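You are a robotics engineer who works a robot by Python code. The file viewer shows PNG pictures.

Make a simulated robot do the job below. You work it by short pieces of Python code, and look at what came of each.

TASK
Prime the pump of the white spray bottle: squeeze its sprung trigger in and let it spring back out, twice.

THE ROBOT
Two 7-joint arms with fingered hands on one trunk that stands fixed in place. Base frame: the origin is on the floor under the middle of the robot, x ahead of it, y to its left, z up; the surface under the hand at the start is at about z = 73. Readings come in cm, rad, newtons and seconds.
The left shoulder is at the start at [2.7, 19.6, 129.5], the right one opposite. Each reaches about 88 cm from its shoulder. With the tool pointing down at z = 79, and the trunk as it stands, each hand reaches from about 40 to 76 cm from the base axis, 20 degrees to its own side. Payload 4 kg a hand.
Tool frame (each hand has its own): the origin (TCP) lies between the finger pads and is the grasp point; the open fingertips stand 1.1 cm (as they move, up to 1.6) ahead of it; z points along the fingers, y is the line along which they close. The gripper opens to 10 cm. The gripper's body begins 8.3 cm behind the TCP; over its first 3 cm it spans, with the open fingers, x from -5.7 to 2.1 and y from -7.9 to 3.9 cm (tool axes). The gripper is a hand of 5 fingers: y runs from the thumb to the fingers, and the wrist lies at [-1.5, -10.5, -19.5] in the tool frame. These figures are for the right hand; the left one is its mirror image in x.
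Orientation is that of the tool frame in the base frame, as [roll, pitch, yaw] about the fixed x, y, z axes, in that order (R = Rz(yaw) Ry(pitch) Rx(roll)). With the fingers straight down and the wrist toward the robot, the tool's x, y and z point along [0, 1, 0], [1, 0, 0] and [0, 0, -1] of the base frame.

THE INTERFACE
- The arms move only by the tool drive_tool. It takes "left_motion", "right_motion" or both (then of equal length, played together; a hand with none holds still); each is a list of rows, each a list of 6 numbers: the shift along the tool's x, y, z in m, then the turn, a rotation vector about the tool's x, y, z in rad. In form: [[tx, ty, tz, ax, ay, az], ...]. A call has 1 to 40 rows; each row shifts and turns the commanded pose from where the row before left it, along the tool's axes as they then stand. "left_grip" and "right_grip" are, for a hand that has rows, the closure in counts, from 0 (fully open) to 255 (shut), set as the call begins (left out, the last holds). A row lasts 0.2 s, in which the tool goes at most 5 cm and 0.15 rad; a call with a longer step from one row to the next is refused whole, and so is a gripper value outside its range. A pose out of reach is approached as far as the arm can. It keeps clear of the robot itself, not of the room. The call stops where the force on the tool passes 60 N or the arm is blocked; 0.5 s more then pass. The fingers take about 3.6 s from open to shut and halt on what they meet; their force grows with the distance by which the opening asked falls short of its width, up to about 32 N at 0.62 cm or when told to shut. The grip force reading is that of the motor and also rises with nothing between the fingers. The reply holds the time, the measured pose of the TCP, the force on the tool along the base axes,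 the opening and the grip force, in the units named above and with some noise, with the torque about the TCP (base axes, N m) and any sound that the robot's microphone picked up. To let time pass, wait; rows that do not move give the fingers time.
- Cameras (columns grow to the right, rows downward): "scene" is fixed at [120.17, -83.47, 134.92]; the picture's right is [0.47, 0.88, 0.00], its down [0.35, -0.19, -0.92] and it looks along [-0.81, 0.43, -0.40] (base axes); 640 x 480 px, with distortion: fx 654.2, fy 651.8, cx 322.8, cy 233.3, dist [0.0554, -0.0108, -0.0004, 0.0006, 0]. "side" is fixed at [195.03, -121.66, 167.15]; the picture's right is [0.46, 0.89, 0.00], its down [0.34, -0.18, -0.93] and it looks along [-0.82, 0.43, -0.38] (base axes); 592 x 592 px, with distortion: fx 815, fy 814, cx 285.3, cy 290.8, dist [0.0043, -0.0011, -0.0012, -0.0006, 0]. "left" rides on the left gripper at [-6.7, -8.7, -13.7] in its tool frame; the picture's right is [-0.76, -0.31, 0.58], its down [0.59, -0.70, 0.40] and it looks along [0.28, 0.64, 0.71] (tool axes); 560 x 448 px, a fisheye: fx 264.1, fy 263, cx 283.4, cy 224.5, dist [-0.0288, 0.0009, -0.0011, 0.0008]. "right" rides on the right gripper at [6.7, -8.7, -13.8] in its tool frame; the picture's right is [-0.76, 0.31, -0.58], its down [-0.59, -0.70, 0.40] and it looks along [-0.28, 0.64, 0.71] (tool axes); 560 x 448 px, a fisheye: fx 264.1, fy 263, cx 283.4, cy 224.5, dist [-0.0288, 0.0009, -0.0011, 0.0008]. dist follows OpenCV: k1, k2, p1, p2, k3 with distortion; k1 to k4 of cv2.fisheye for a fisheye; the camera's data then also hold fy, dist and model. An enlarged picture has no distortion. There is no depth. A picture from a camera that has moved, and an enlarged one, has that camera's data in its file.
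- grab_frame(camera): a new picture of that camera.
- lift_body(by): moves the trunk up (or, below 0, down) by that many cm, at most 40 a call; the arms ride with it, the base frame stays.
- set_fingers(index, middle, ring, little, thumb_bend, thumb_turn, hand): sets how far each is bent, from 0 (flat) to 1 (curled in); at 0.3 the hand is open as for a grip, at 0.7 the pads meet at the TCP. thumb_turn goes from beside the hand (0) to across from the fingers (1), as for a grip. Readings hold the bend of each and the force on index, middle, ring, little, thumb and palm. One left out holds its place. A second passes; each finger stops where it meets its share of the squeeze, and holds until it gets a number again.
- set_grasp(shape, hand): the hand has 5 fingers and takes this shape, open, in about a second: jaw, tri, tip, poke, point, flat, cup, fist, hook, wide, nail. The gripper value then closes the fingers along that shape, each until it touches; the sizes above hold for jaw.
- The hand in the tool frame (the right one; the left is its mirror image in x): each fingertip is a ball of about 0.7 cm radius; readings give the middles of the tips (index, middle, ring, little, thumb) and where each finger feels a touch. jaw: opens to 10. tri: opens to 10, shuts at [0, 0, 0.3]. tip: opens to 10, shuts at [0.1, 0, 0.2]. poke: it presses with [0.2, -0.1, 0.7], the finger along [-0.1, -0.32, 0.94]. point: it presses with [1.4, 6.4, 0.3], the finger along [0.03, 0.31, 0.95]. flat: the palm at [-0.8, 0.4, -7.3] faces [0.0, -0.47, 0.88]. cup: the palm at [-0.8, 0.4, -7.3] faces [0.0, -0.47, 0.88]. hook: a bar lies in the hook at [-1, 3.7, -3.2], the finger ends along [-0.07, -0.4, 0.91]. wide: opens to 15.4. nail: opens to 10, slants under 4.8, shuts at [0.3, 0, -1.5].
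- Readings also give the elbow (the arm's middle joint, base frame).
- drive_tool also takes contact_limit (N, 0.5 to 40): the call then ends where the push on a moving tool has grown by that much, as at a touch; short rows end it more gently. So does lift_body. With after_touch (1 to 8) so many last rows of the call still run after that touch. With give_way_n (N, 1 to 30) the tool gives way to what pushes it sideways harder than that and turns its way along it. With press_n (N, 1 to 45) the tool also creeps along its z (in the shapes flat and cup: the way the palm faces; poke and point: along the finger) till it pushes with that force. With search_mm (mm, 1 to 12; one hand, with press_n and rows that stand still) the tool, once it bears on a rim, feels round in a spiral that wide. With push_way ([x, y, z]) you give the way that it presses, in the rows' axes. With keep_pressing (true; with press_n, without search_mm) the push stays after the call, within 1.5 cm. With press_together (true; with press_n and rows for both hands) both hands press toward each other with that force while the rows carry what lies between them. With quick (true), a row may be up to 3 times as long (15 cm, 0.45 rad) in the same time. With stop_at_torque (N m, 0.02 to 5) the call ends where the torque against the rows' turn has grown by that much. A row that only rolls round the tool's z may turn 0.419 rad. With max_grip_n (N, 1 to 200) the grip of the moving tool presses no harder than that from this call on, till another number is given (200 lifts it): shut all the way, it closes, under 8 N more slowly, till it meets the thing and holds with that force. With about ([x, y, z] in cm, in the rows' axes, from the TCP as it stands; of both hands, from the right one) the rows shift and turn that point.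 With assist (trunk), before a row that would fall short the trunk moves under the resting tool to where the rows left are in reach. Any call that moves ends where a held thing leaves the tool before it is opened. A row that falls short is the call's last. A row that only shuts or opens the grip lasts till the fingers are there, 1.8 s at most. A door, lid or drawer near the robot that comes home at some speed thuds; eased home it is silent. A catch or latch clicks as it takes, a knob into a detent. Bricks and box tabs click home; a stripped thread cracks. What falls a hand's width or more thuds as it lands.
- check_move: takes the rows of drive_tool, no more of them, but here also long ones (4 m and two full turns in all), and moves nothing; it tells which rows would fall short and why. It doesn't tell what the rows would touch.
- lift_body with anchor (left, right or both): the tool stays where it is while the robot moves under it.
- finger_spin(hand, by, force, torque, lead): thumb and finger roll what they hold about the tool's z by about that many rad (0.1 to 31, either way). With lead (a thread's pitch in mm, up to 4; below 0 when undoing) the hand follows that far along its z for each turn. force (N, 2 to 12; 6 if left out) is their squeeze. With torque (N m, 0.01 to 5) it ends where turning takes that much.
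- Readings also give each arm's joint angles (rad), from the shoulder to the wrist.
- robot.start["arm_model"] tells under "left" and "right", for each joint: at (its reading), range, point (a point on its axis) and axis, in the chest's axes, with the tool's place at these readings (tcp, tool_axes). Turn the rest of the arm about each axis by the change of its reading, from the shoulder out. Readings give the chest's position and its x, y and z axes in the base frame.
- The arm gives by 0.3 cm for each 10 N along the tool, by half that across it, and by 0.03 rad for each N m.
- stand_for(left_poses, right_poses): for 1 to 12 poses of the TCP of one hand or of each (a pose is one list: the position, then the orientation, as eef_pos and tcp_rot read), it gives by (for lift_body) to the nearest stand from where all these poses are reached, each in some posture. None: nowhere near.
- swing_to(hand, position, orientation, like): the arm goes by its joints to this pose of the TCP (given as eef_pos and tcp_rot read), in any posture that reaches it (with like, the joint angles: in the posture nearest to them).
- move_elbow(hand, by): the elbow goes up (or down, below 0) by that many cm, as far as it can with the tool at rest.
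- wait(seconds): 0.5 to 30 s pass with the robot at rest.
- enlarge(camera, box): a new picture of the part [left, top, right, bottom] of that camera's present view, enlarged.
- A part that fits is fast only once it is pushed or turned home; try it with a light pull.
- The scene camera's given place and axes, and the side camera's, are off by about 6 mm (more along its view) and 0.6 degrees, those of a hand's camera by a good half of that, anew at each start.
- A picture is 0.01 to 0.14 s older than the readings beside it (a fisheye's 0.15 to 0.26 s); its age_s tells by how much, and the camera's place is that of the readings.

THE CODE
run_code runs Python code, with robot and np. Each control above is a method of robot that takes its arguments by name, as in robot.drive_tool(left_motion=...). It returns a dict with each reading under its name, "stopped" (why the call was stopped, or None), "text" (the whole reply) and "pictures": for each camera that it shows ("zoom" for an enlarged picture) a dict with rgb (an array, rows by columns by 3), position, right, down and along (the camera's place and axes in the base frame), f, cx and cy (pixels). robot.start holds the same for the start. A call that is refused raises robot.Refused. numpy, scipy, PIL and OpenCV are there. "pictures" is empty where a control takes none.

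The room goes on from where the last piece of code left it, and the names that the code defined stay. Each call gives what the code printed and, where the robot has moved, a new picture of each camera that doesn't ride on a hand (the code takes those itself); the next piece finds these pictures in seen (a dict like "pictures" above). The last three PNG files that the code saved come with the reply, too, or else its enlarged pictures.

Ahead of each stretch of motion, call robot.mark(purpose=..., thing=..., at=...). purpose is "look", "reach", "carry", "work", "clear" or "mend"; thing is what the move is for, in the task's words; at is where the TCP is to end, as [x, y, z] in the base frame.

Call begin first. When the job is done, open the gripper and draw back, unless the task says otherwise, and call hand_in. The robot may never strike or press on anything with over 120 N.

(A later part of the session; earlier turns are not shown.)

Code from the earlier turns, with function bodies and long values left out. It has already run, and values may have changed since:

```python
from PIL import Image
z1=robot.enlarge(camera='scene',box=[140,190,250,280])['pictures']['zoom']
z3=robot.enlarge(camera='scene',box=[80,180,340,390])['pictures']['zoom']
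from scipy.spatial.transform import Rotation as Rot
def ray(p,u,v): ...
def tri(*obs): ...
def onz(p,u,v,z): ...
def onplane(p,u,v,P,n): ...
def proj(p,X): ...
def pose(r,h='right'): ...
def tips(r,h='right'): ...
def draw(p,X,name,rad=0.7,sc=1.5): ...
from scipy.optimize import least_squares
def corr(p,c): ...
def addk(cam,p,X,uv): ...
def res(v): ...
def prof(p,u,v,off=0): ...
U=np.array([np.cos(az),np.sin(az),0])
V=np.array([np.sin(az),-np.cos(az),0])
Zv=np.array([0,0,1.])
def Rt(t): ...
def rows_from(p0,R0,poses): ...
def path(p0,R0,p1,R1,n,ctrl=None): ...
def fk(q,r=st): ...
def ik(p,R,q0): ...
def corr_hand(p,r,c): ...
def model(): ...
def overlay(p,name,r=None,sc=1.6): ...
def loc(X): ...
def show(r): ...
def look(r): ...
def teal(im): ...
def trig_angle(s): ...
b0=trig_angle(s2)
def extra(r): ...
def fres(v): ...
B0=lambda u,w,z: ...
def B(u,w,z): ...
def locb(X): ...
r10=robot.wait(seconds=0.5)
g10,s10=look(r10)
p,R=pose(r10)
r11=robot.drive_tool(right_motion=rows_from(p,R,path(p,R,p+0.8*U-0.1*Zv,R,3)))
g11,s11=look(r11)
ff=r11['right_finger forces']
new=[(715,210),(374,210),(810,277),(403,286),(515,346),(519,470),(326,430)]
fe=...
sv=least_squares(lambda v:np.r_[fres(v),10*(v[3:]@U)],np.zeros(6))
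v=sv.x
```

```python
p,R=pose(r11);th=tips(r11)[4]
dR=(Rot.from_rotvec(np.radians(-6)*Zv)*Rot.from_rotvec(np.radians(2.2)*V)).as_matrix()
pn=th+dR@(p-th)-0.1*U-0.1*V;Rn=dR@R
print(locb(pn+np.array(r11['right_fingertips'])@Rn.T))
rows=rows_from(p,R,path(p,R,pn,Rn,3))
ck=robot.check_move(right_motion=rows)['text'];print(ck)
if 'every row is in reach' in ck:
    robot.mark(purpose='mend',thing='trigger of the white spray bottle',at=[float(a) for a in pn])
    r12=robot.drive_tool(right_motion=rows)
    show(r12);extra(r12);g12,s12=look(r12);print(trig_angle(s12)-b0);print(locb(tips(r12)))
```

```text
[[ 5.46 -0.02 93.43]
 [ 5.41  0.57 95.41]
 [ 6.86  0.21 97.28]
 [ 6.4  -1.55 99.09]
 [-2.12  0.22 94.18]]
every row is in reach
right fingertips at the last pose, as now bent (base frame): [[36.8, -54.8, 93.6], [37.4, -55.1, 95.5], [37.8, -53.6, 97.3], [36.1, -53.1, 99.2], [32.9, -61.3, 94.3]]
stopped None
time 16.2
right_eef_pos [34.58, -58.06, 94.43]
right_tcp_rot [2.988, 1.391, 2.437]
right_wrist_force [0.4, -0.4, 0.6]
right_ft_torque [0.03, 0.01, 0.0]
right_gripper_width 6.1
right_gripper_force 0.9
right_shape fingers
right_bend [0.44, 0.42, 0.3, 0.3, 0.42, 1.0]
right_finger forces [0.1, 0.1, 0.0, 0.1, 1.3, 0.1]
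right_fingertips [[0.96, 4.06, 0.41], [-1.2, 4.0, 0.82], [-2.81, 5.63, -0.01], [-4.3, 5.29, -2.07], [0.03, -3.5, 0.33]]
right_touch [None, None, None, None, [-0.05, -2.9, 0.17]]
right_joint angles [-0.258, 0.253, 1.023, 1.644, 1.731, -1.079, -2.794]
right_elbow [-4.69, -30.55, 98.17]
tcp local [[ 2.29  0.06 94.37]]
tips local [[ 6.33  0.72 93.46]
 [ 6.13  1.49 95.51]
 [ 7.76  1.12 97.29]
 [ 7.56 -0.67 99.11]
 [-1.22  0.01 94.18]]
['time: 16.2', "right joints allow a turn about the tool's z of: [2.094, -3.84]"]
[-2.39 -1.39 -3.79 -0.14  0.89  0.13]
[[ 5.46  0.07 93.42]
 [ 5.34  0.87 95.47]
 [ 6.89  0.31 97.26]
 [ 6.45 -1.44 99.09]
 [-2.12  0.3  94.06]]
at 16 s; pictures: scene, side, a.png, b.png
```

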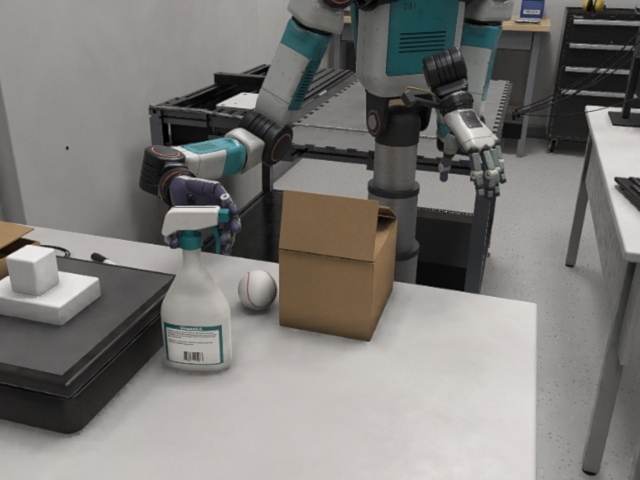

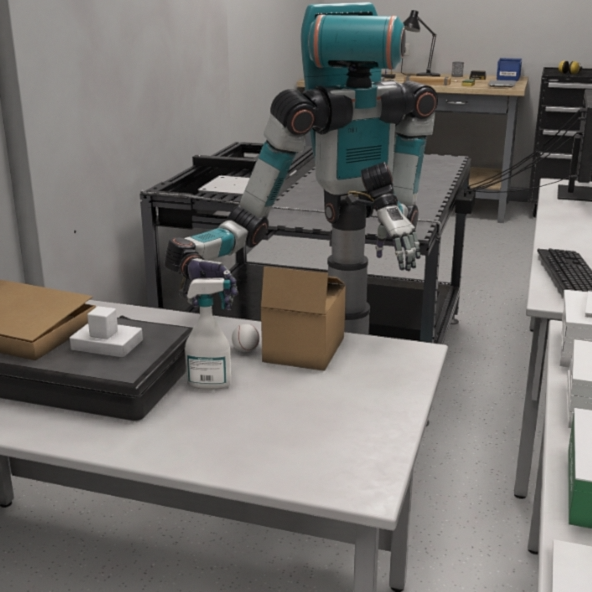

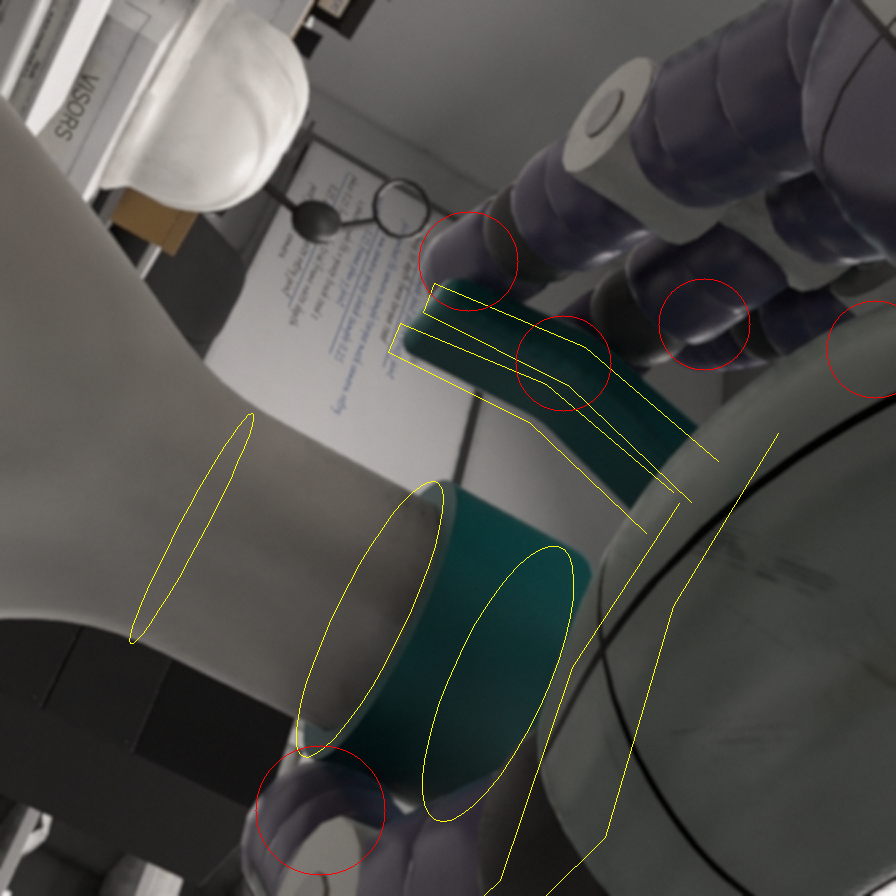

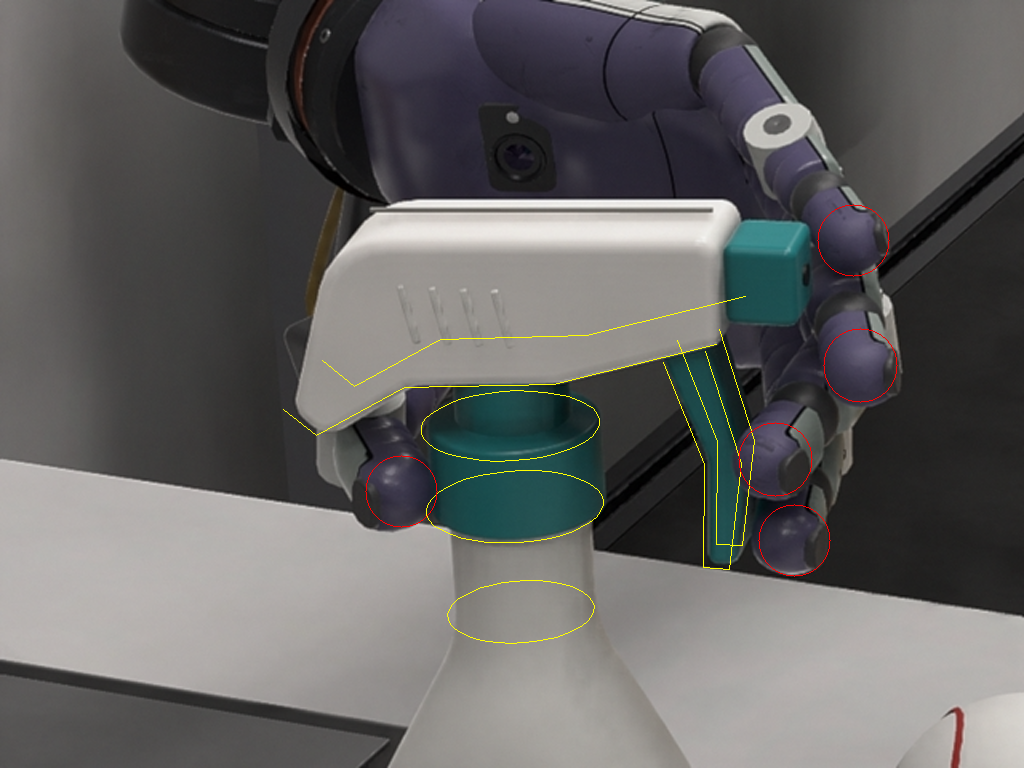

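```python
robot.mark(purpose='work',thing='trigger of the white spray bottle',at=[float(a) for a in pose(r12)[0]])
r13=robot.set_fingers(hand='right',index=0.88,middle=0.85,thumb_bend=0.62)
show(r13);extra(r13);g13,s13=look(r13);print(trig_angle(s13)-b0);print(locb(tips(r13)))
```

```text
stopped None
time 18.0
right_eef_pos [34.55, -58.05, 94.46]
right_tcp_rot [2.994, 1.394, 2.444]
right_wrist_force [1.0, 1.4, 0.7]
right_mean force [0.5, 0.59, 0.13]
right_ft_torque [-0.05, 0.01, -0.03]
right_gripper_width 3.75
right_gripper_force 12.7
right_shape fingers
right_bend [0.68, 0.61, 0.3, 0.3, 0.44, 1.0]
right_finger forces [8.4, 4.7, 0.0, 0.0, 12.4, 0.0]
right_fingertips [[0.99, 1.3, 0.16], [-1.02, 1.86, 0.4], [-2.81, 5.63, -0.01], [-4.3, 5.29, -2.07], [-0.02, -3.86, 0.42]]
right_touch [[0.94, 0.93, 0.13], [-0.98, 1.7, -0.31], None, None, [0.01, -3.49, -0.2]]
right_joint angles [-0.258, 0.253, 1.025, 1.644, 1.733, -1.08, -2.798]
right_elbow [-4.69, -30.55, 98.17]
tcp local [[ 2.28  0.02 94.4 ]]
tips local [[ 3.6   0.15 93.43]
 [ 4.05  0.78 95.38]
 [ 7.76  1.08 97.31]
 [ 7.56 -0.72 99.13]
 [-1.6   0.04 94.24]]
['time: 18.0', 'heard: click']
[-6.81  0.8  -6.01 -1.21  0.37  0.52]
[[ 2.69 -0.16 93.36]
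 [ 3.19  0.43 95.32]
 [ 6.89  0.27 97.29]
 [ 6.44 -1.49 99.11]
 [-2.49  0.38 94.12]]
at 18 s; pictures: scene, side, a.png, b.png
```

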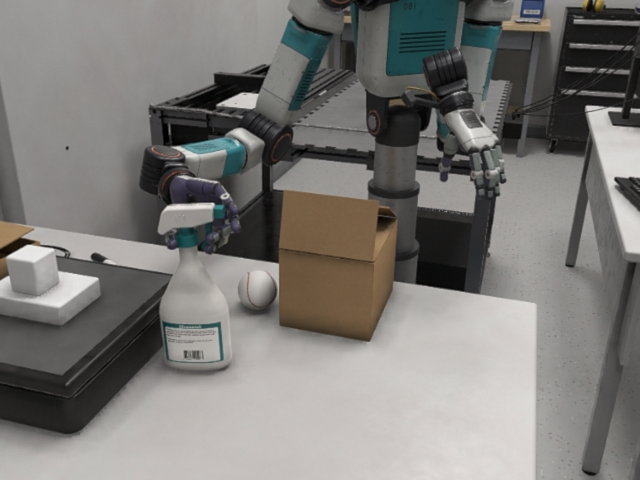

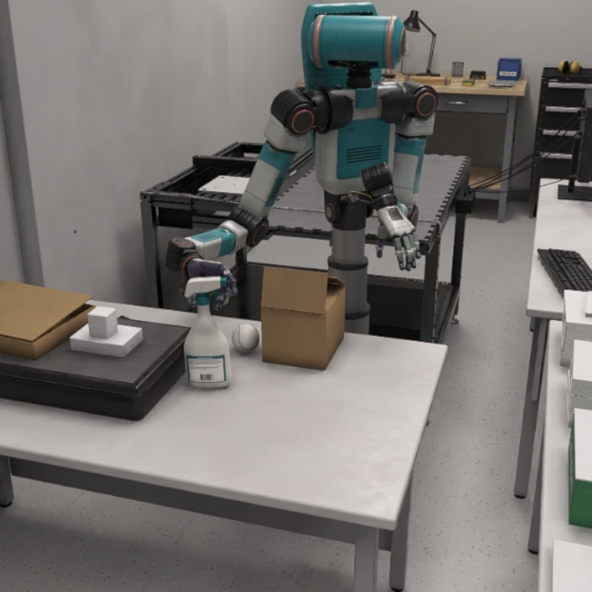

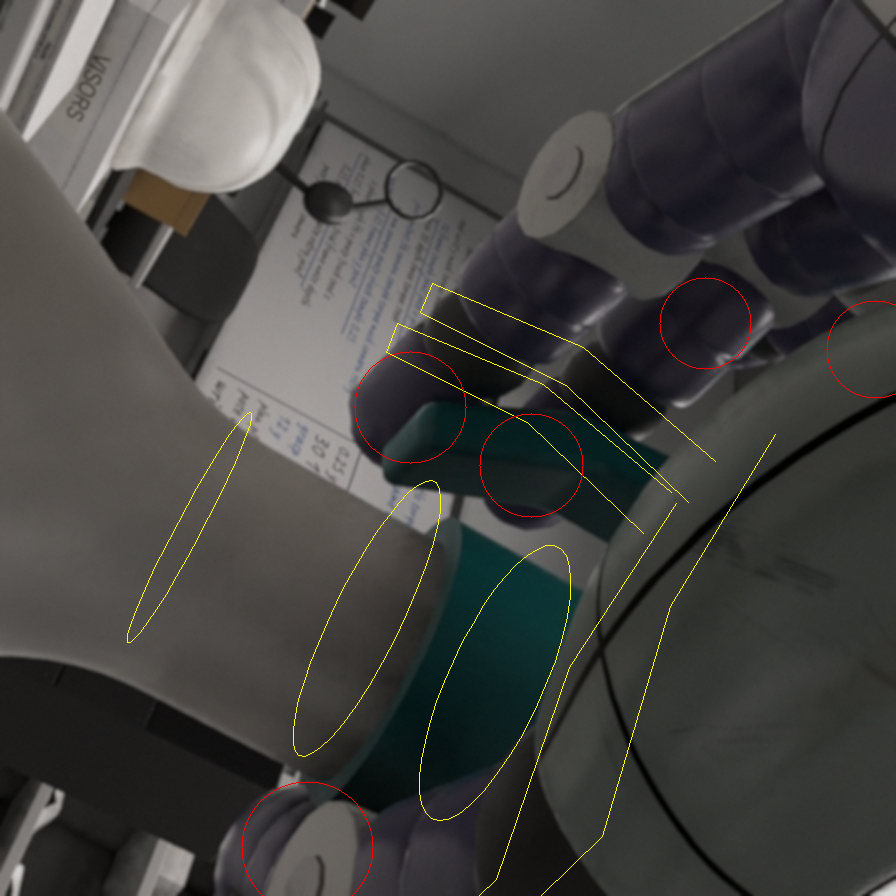

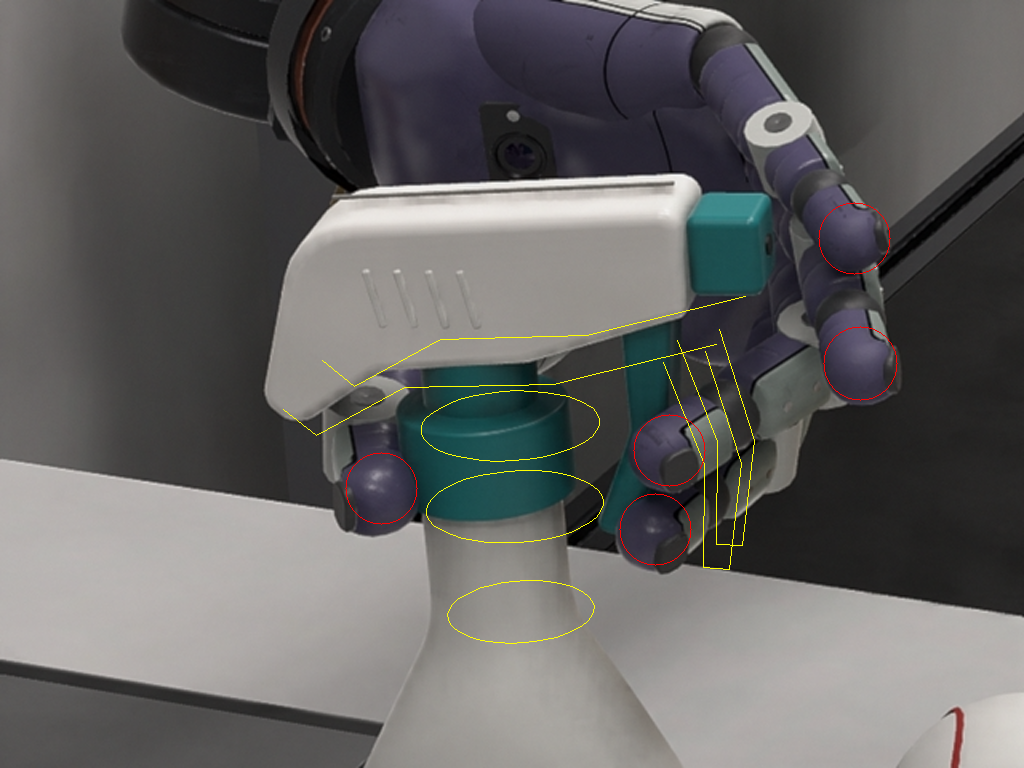

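```python
r14=robot.set_fingers(hand='right',index=0.52,middle=0.50,thumb_bend=0.45)
show(r14);extra(r14);g14,s14=look(r14);print(trig_angle(s14)-b0)
```

```text
stopped None
time 19.3
right_eef_pos [34.58, -58.03, 94.45]
right_tcp_rot [2.975, 1.393, 2.426]
right_wrist_force [0.4, 1.0, 0.8]
right_mean force [0.7, 0.67, 0.32]
right_ft_torque [0.07, -0.02, 0.02]
right_gripper_width 6.1
right_gripper_force 1.2
right_shape fingers
right_bend [0.5, 0.48, 0.3, 0.3, 0.39, 1.0]
right_finger forces [1.0, 1.3, 0.0, 0.0, 0.5, 0.0]
right_fingertips [[0.95, 3.28, 0.16], [-0.98, 3.56, 0.53], [-2.81, 5.63, -0.01], [-4.31, 5.36, -2.1], [-0.1, -4.26, 0.4]]
right_touch [[0.92, 2.69, 0.22], [-0.86, 2.95, 0.47], None, None, [-0.95, -5.03, -1.75]]
right_joint angles [-0.258, 0.253, 1.025, 1.644, 1.735, -1.082, -2.798]
right_elbow [-4.69, -30.55, 98.17]
tcp local [[ 2.31  0.04 94.39]]
tips local [[ 5.6   0.37 93.52]
 [ 5.76  1.1  95.36]
 [ 7.78  1.09 97.32]
 [ 7.64 -0.73 99.15]
 [-1.96  0.01 94.29]]
['time: 19.3']
[-1.64 -1.   -2.63 -0.15  0.49  0.12]
at 19 s; pictures: scene, side, a.png, b.png
```

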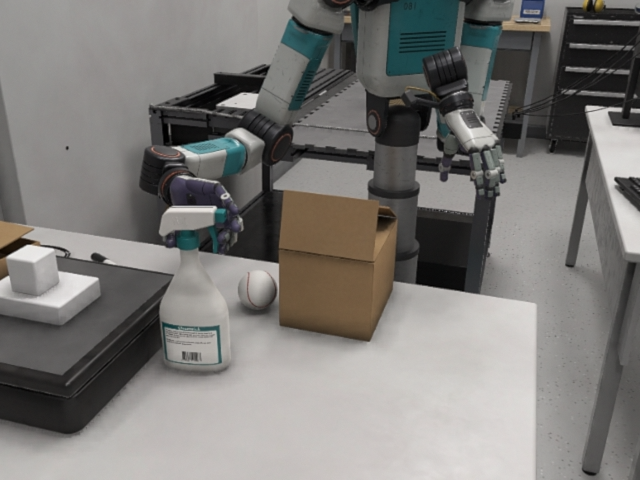

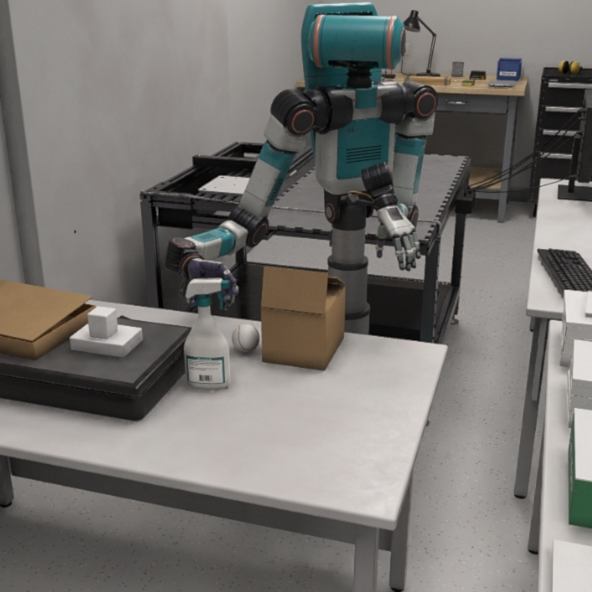

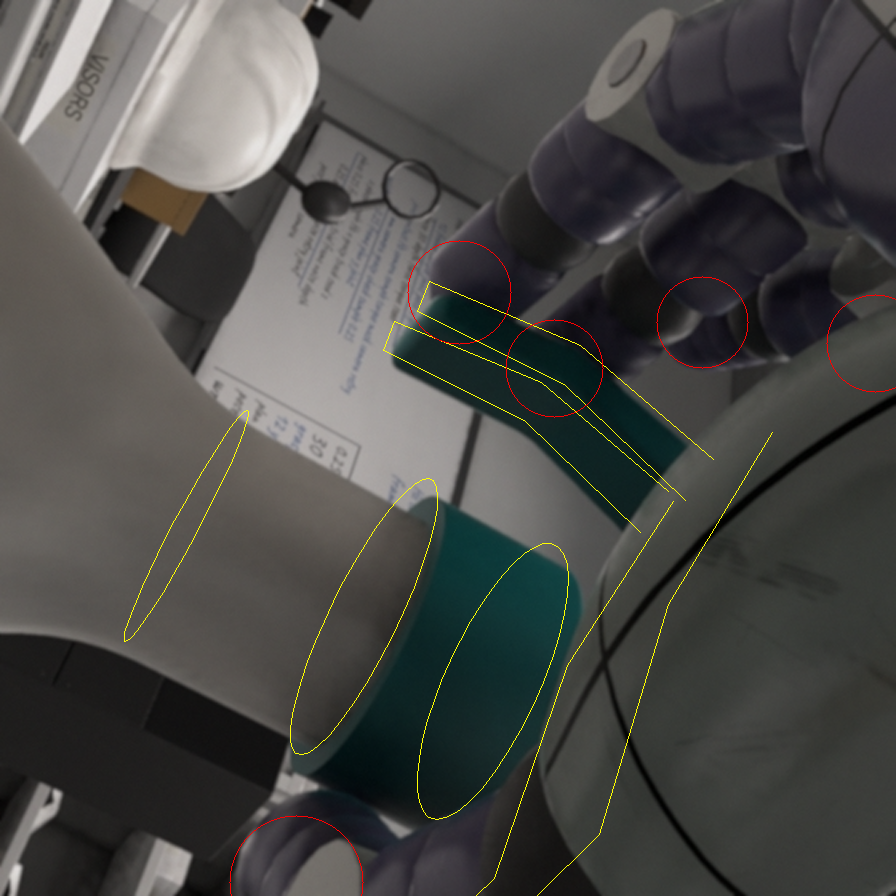

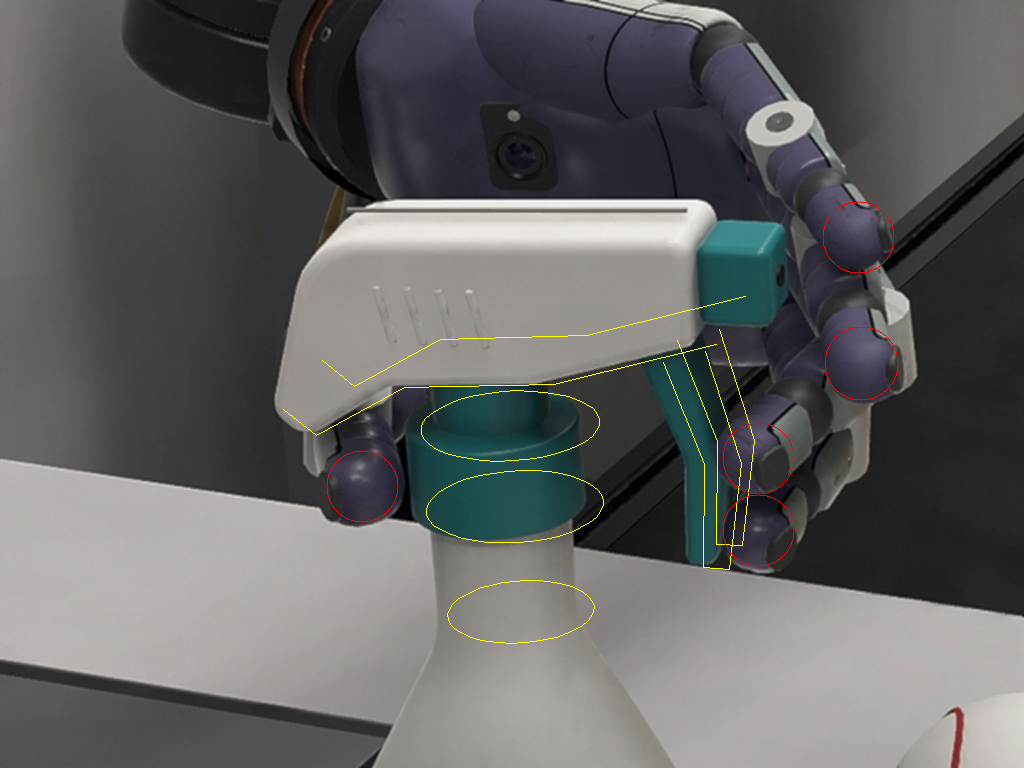

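```python
p,R=pose(r14);back=-R[:,2].copy();back[2]=0;back/=np.linalg.norm(back)
out=p+13*back+2.5*Zv
robot.mark(purpose='clear',thing='white spray bottle',at=[float(a) for a in out])
r15=robot.set_fingers(hand='right',index=0.3,middle=0.3,thumb_bend=0.3)
show(r15);extra(r15);g15,s15=look(r15);print(trig_angle(s15)-b0)
```

```text
stopped None
time 20.4
right_eef_pos [34.47, -58.08, 94.52]
right_tcp_rot [2.981, 1.391, 2.43]
right_wrist_force [0.3, 0.1, -0.2]
right_mean force [0.18, 0.57, 0.37]
right_ft_torque [-0.01, 0.0, 0.0]
right_gripper_width 9.85
right_gripper_force 0.1
right_shape fingers
right_bend [0.3, 0.3, 0.3, 0.3, 0.28, 1.0]
right_finger forces [0.0, 0.1, 0.0, 0.0, 0.0, 0.1]
right_fingertips [[0.71, 5.58, 0.04], [-1.07, 5.71, 0.39], [-2.81, 5.63, -0.01], [-4.31, 5.36, -2.1], [-0.41, -5.78, 0.32]]
right_joint angles [-0.258, 0.253, 1.025, 1.642, 1.733, -1.08, -2.798]
right_elbow [-4.69, -30.55, 98.17]
tcp local [[ 2.22 -0.03 94.46]]
tips local [[ 7.8   0.47 93.91]
 [ 7.81  1.13 95.6 ]
 [ 7.69  1.03 97.38]
 [ 7.56 -0.79 99.22]
 [-3.57 -0.26 94.64]]
['time: 20.4']
[-1.87 -1.5  -3.37 -0.17  0.68  0.12]
at 20 s; pictures: scene, side, a.png, b.png
```

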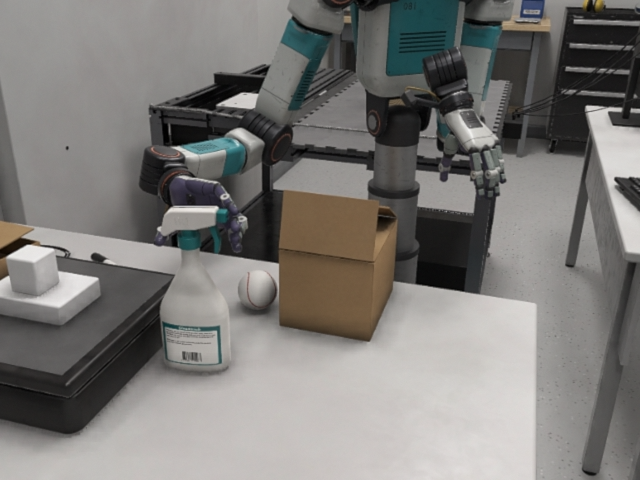

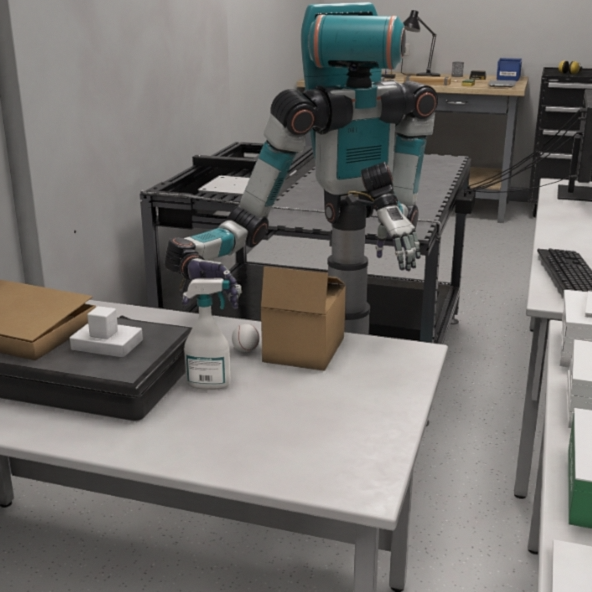

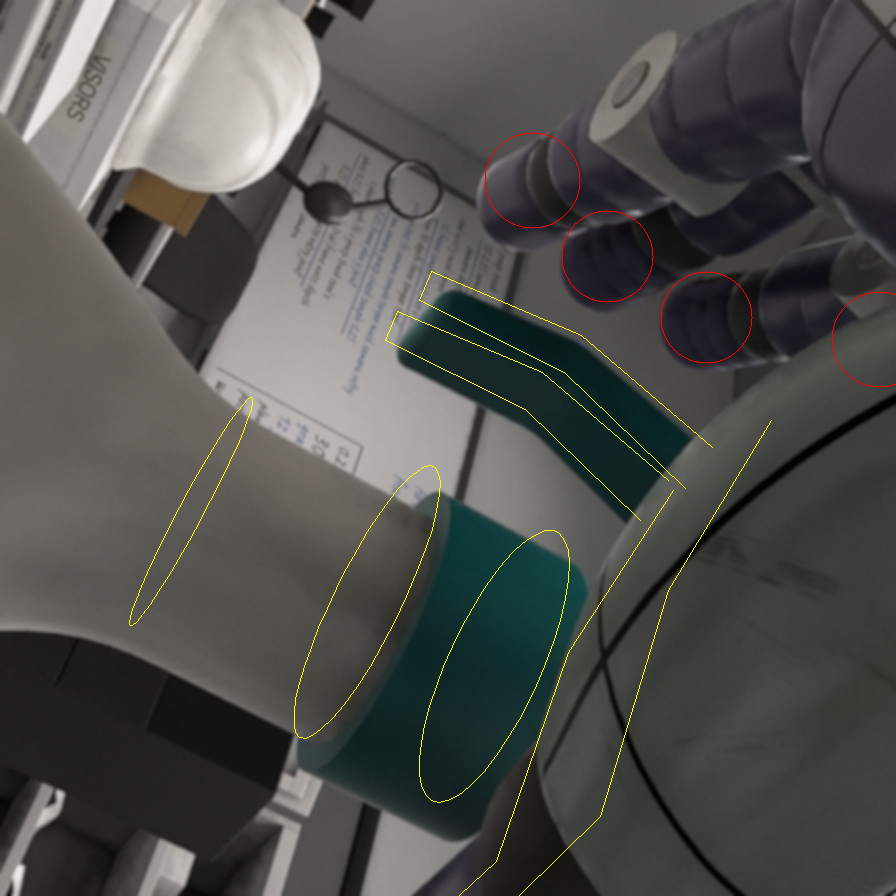

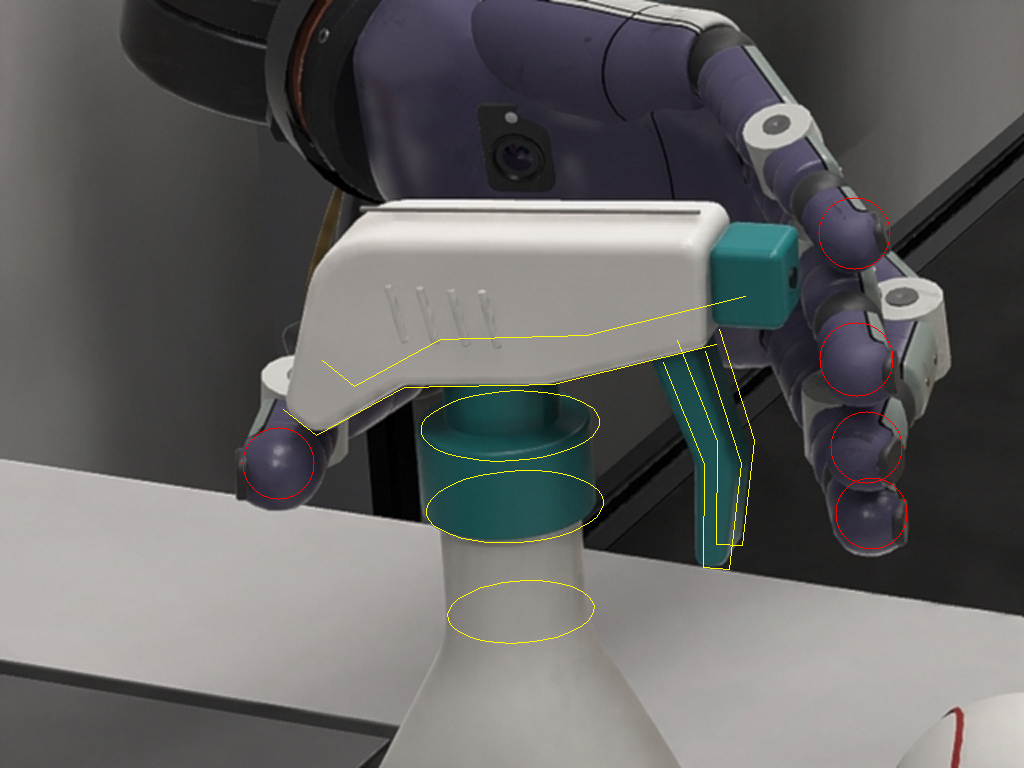

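```python
p,R=pose(r15);out=p+14*back+3*Zv
rows=rows_from(p,R,path(p,R,out,R,8,ctrl=p+7*back-0.8*Zv))
ck=robot.check_move(right_motion=rows)['text'];print(ck)
if 'every row is in reach' in ck:
    robot.mark(purpose='clear',thing='white spray bottle',at=[float(a) for a in out])
    r16=robot.drive_tool(right_motion=rows,right_grip=0);show(r16);extra(r16)
    e1=robot.enlarge(camera='scene',box=[80,180,340,390])['pictures']['zoom']
    e2=robot.enlarge(camera='scene',box=[140,190,250,280])['pictures']['zoom']
    Image.fromarray(np.hstack([z3['rgb'],e1['rgb']])).save('a.png')
    Image.fromarray(np.hstack([z1['rgb'],e2['rgb']])).save('b.png')
```

```text
every row is in reach
right fingertips at the last pose, as now bent (base frame): [[25.3, -46.1, 96.8], [26.0, -46.4, 98.6], [25.8, -46.4, 100.3], [24.1, -45.7, 102.1], [19.8, -56.0, 97.5]]
stopped None
time 22.5
right_eef_pos [22.45, -50.96, 97.31]
right_tcp_rot [2.982, 1.391, 2.431]
right_wrist_force [0.2, 1.2, 0.5]
right_ft_torque [0.01, 0.01, 0.03]
right_gripper_width 9.89
right_gripper_force 0.0
right_shape jaw
right_bend [0.3, 0.3, 0.3, 0.3, 0.31, 0.98]
right_finger forces [0.1, 0.0, 0.0, 0.0, 0.0, 0.1]
right_fingertips [[0.56, 5.63, 0.02], [-1.07, 5.71, 0.39], [-2.81, 5.63, -0.01], [-4.31, 5.36, -2.1], [-0.1, -5.82, 0.3]]
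right_joint angles [-0.513, -0.014, 1.189, 1.991, 1.861, -1.18, -2.777]
right_elbow [-13.85, -21.86, 99.47]
tcp local [[  3.43 -13.95  97.25]]
tips local [[  9.05 -13.44  96.85]
 [  9.01 -12.79  98.39]
 [  8.89 -12.89 100.17]
 [  8.76 -14.7  102.01]
 [ -2.39 -14.25  97.13]]
['time: 22.5', "right joints allow a turn about the tool's z of: [1.222, -3.665]"]
at 23 s; pictures: scene, side, a.png, b.png
```

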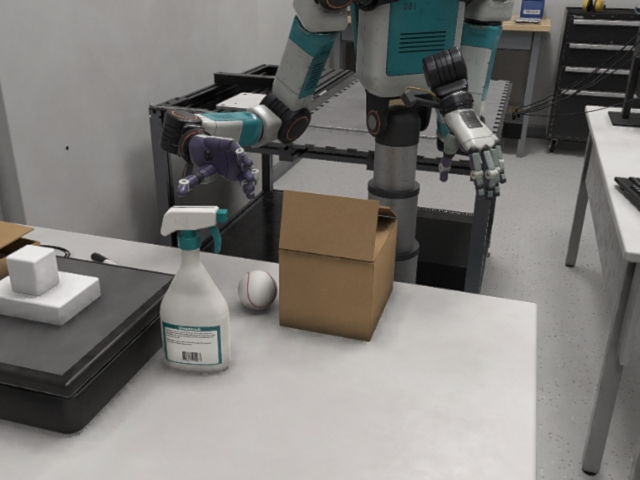

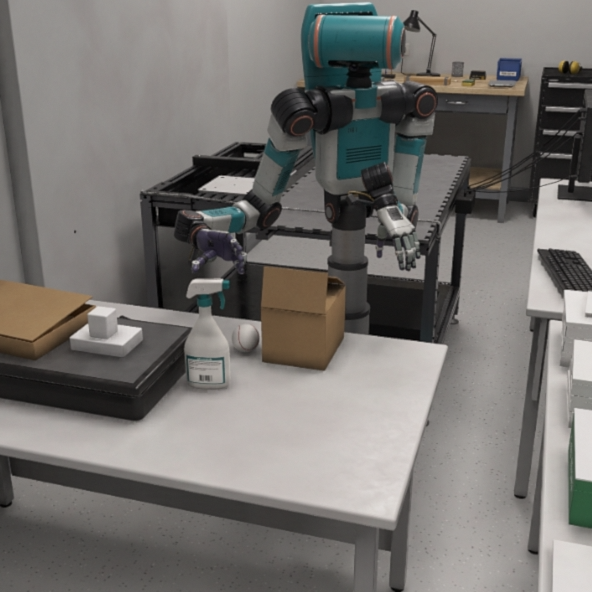

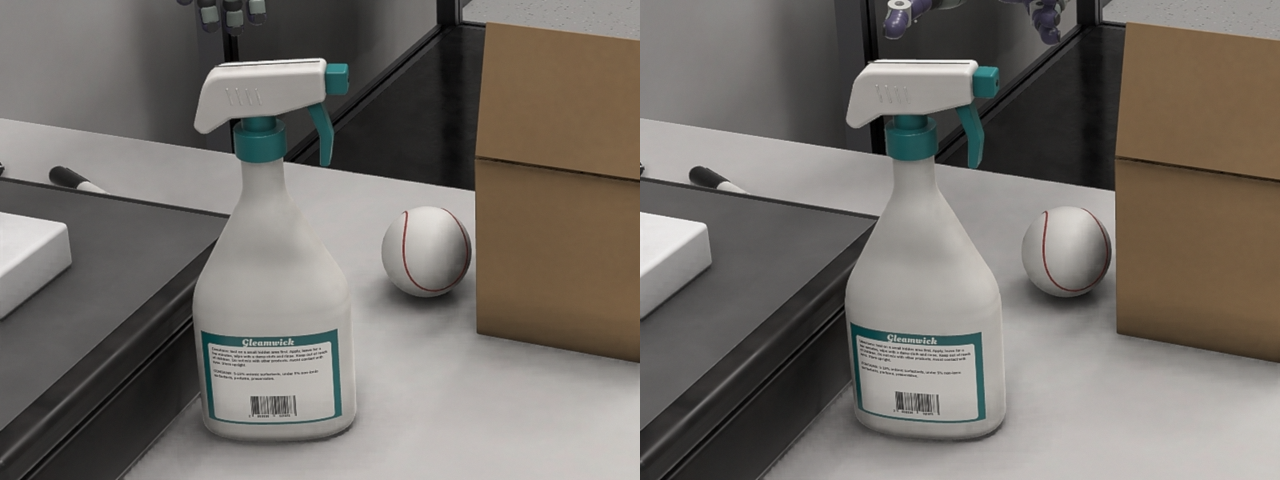

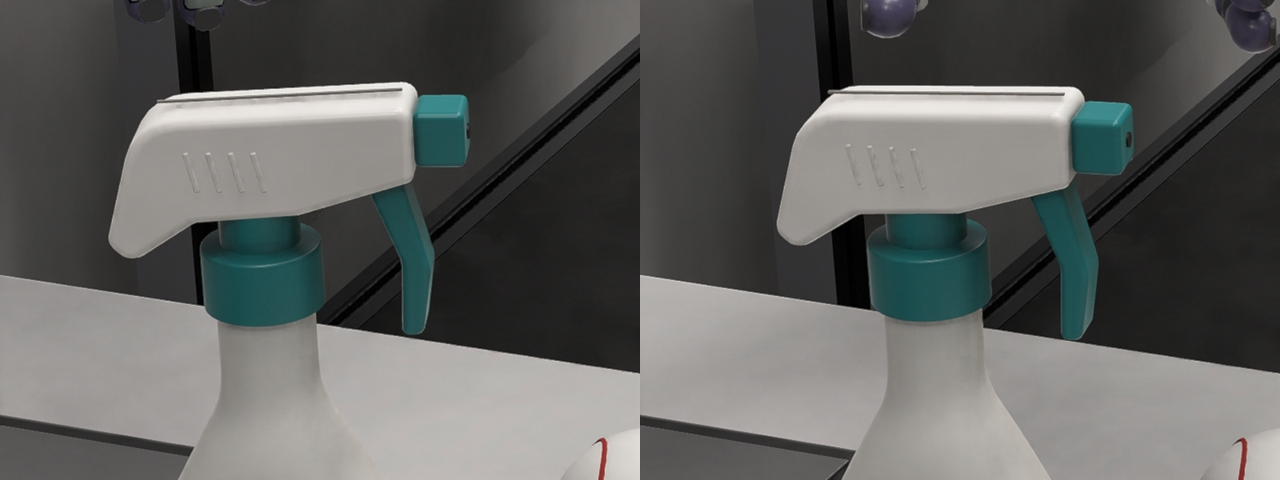

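Request:
hand_in()

```text
Handed in.
```

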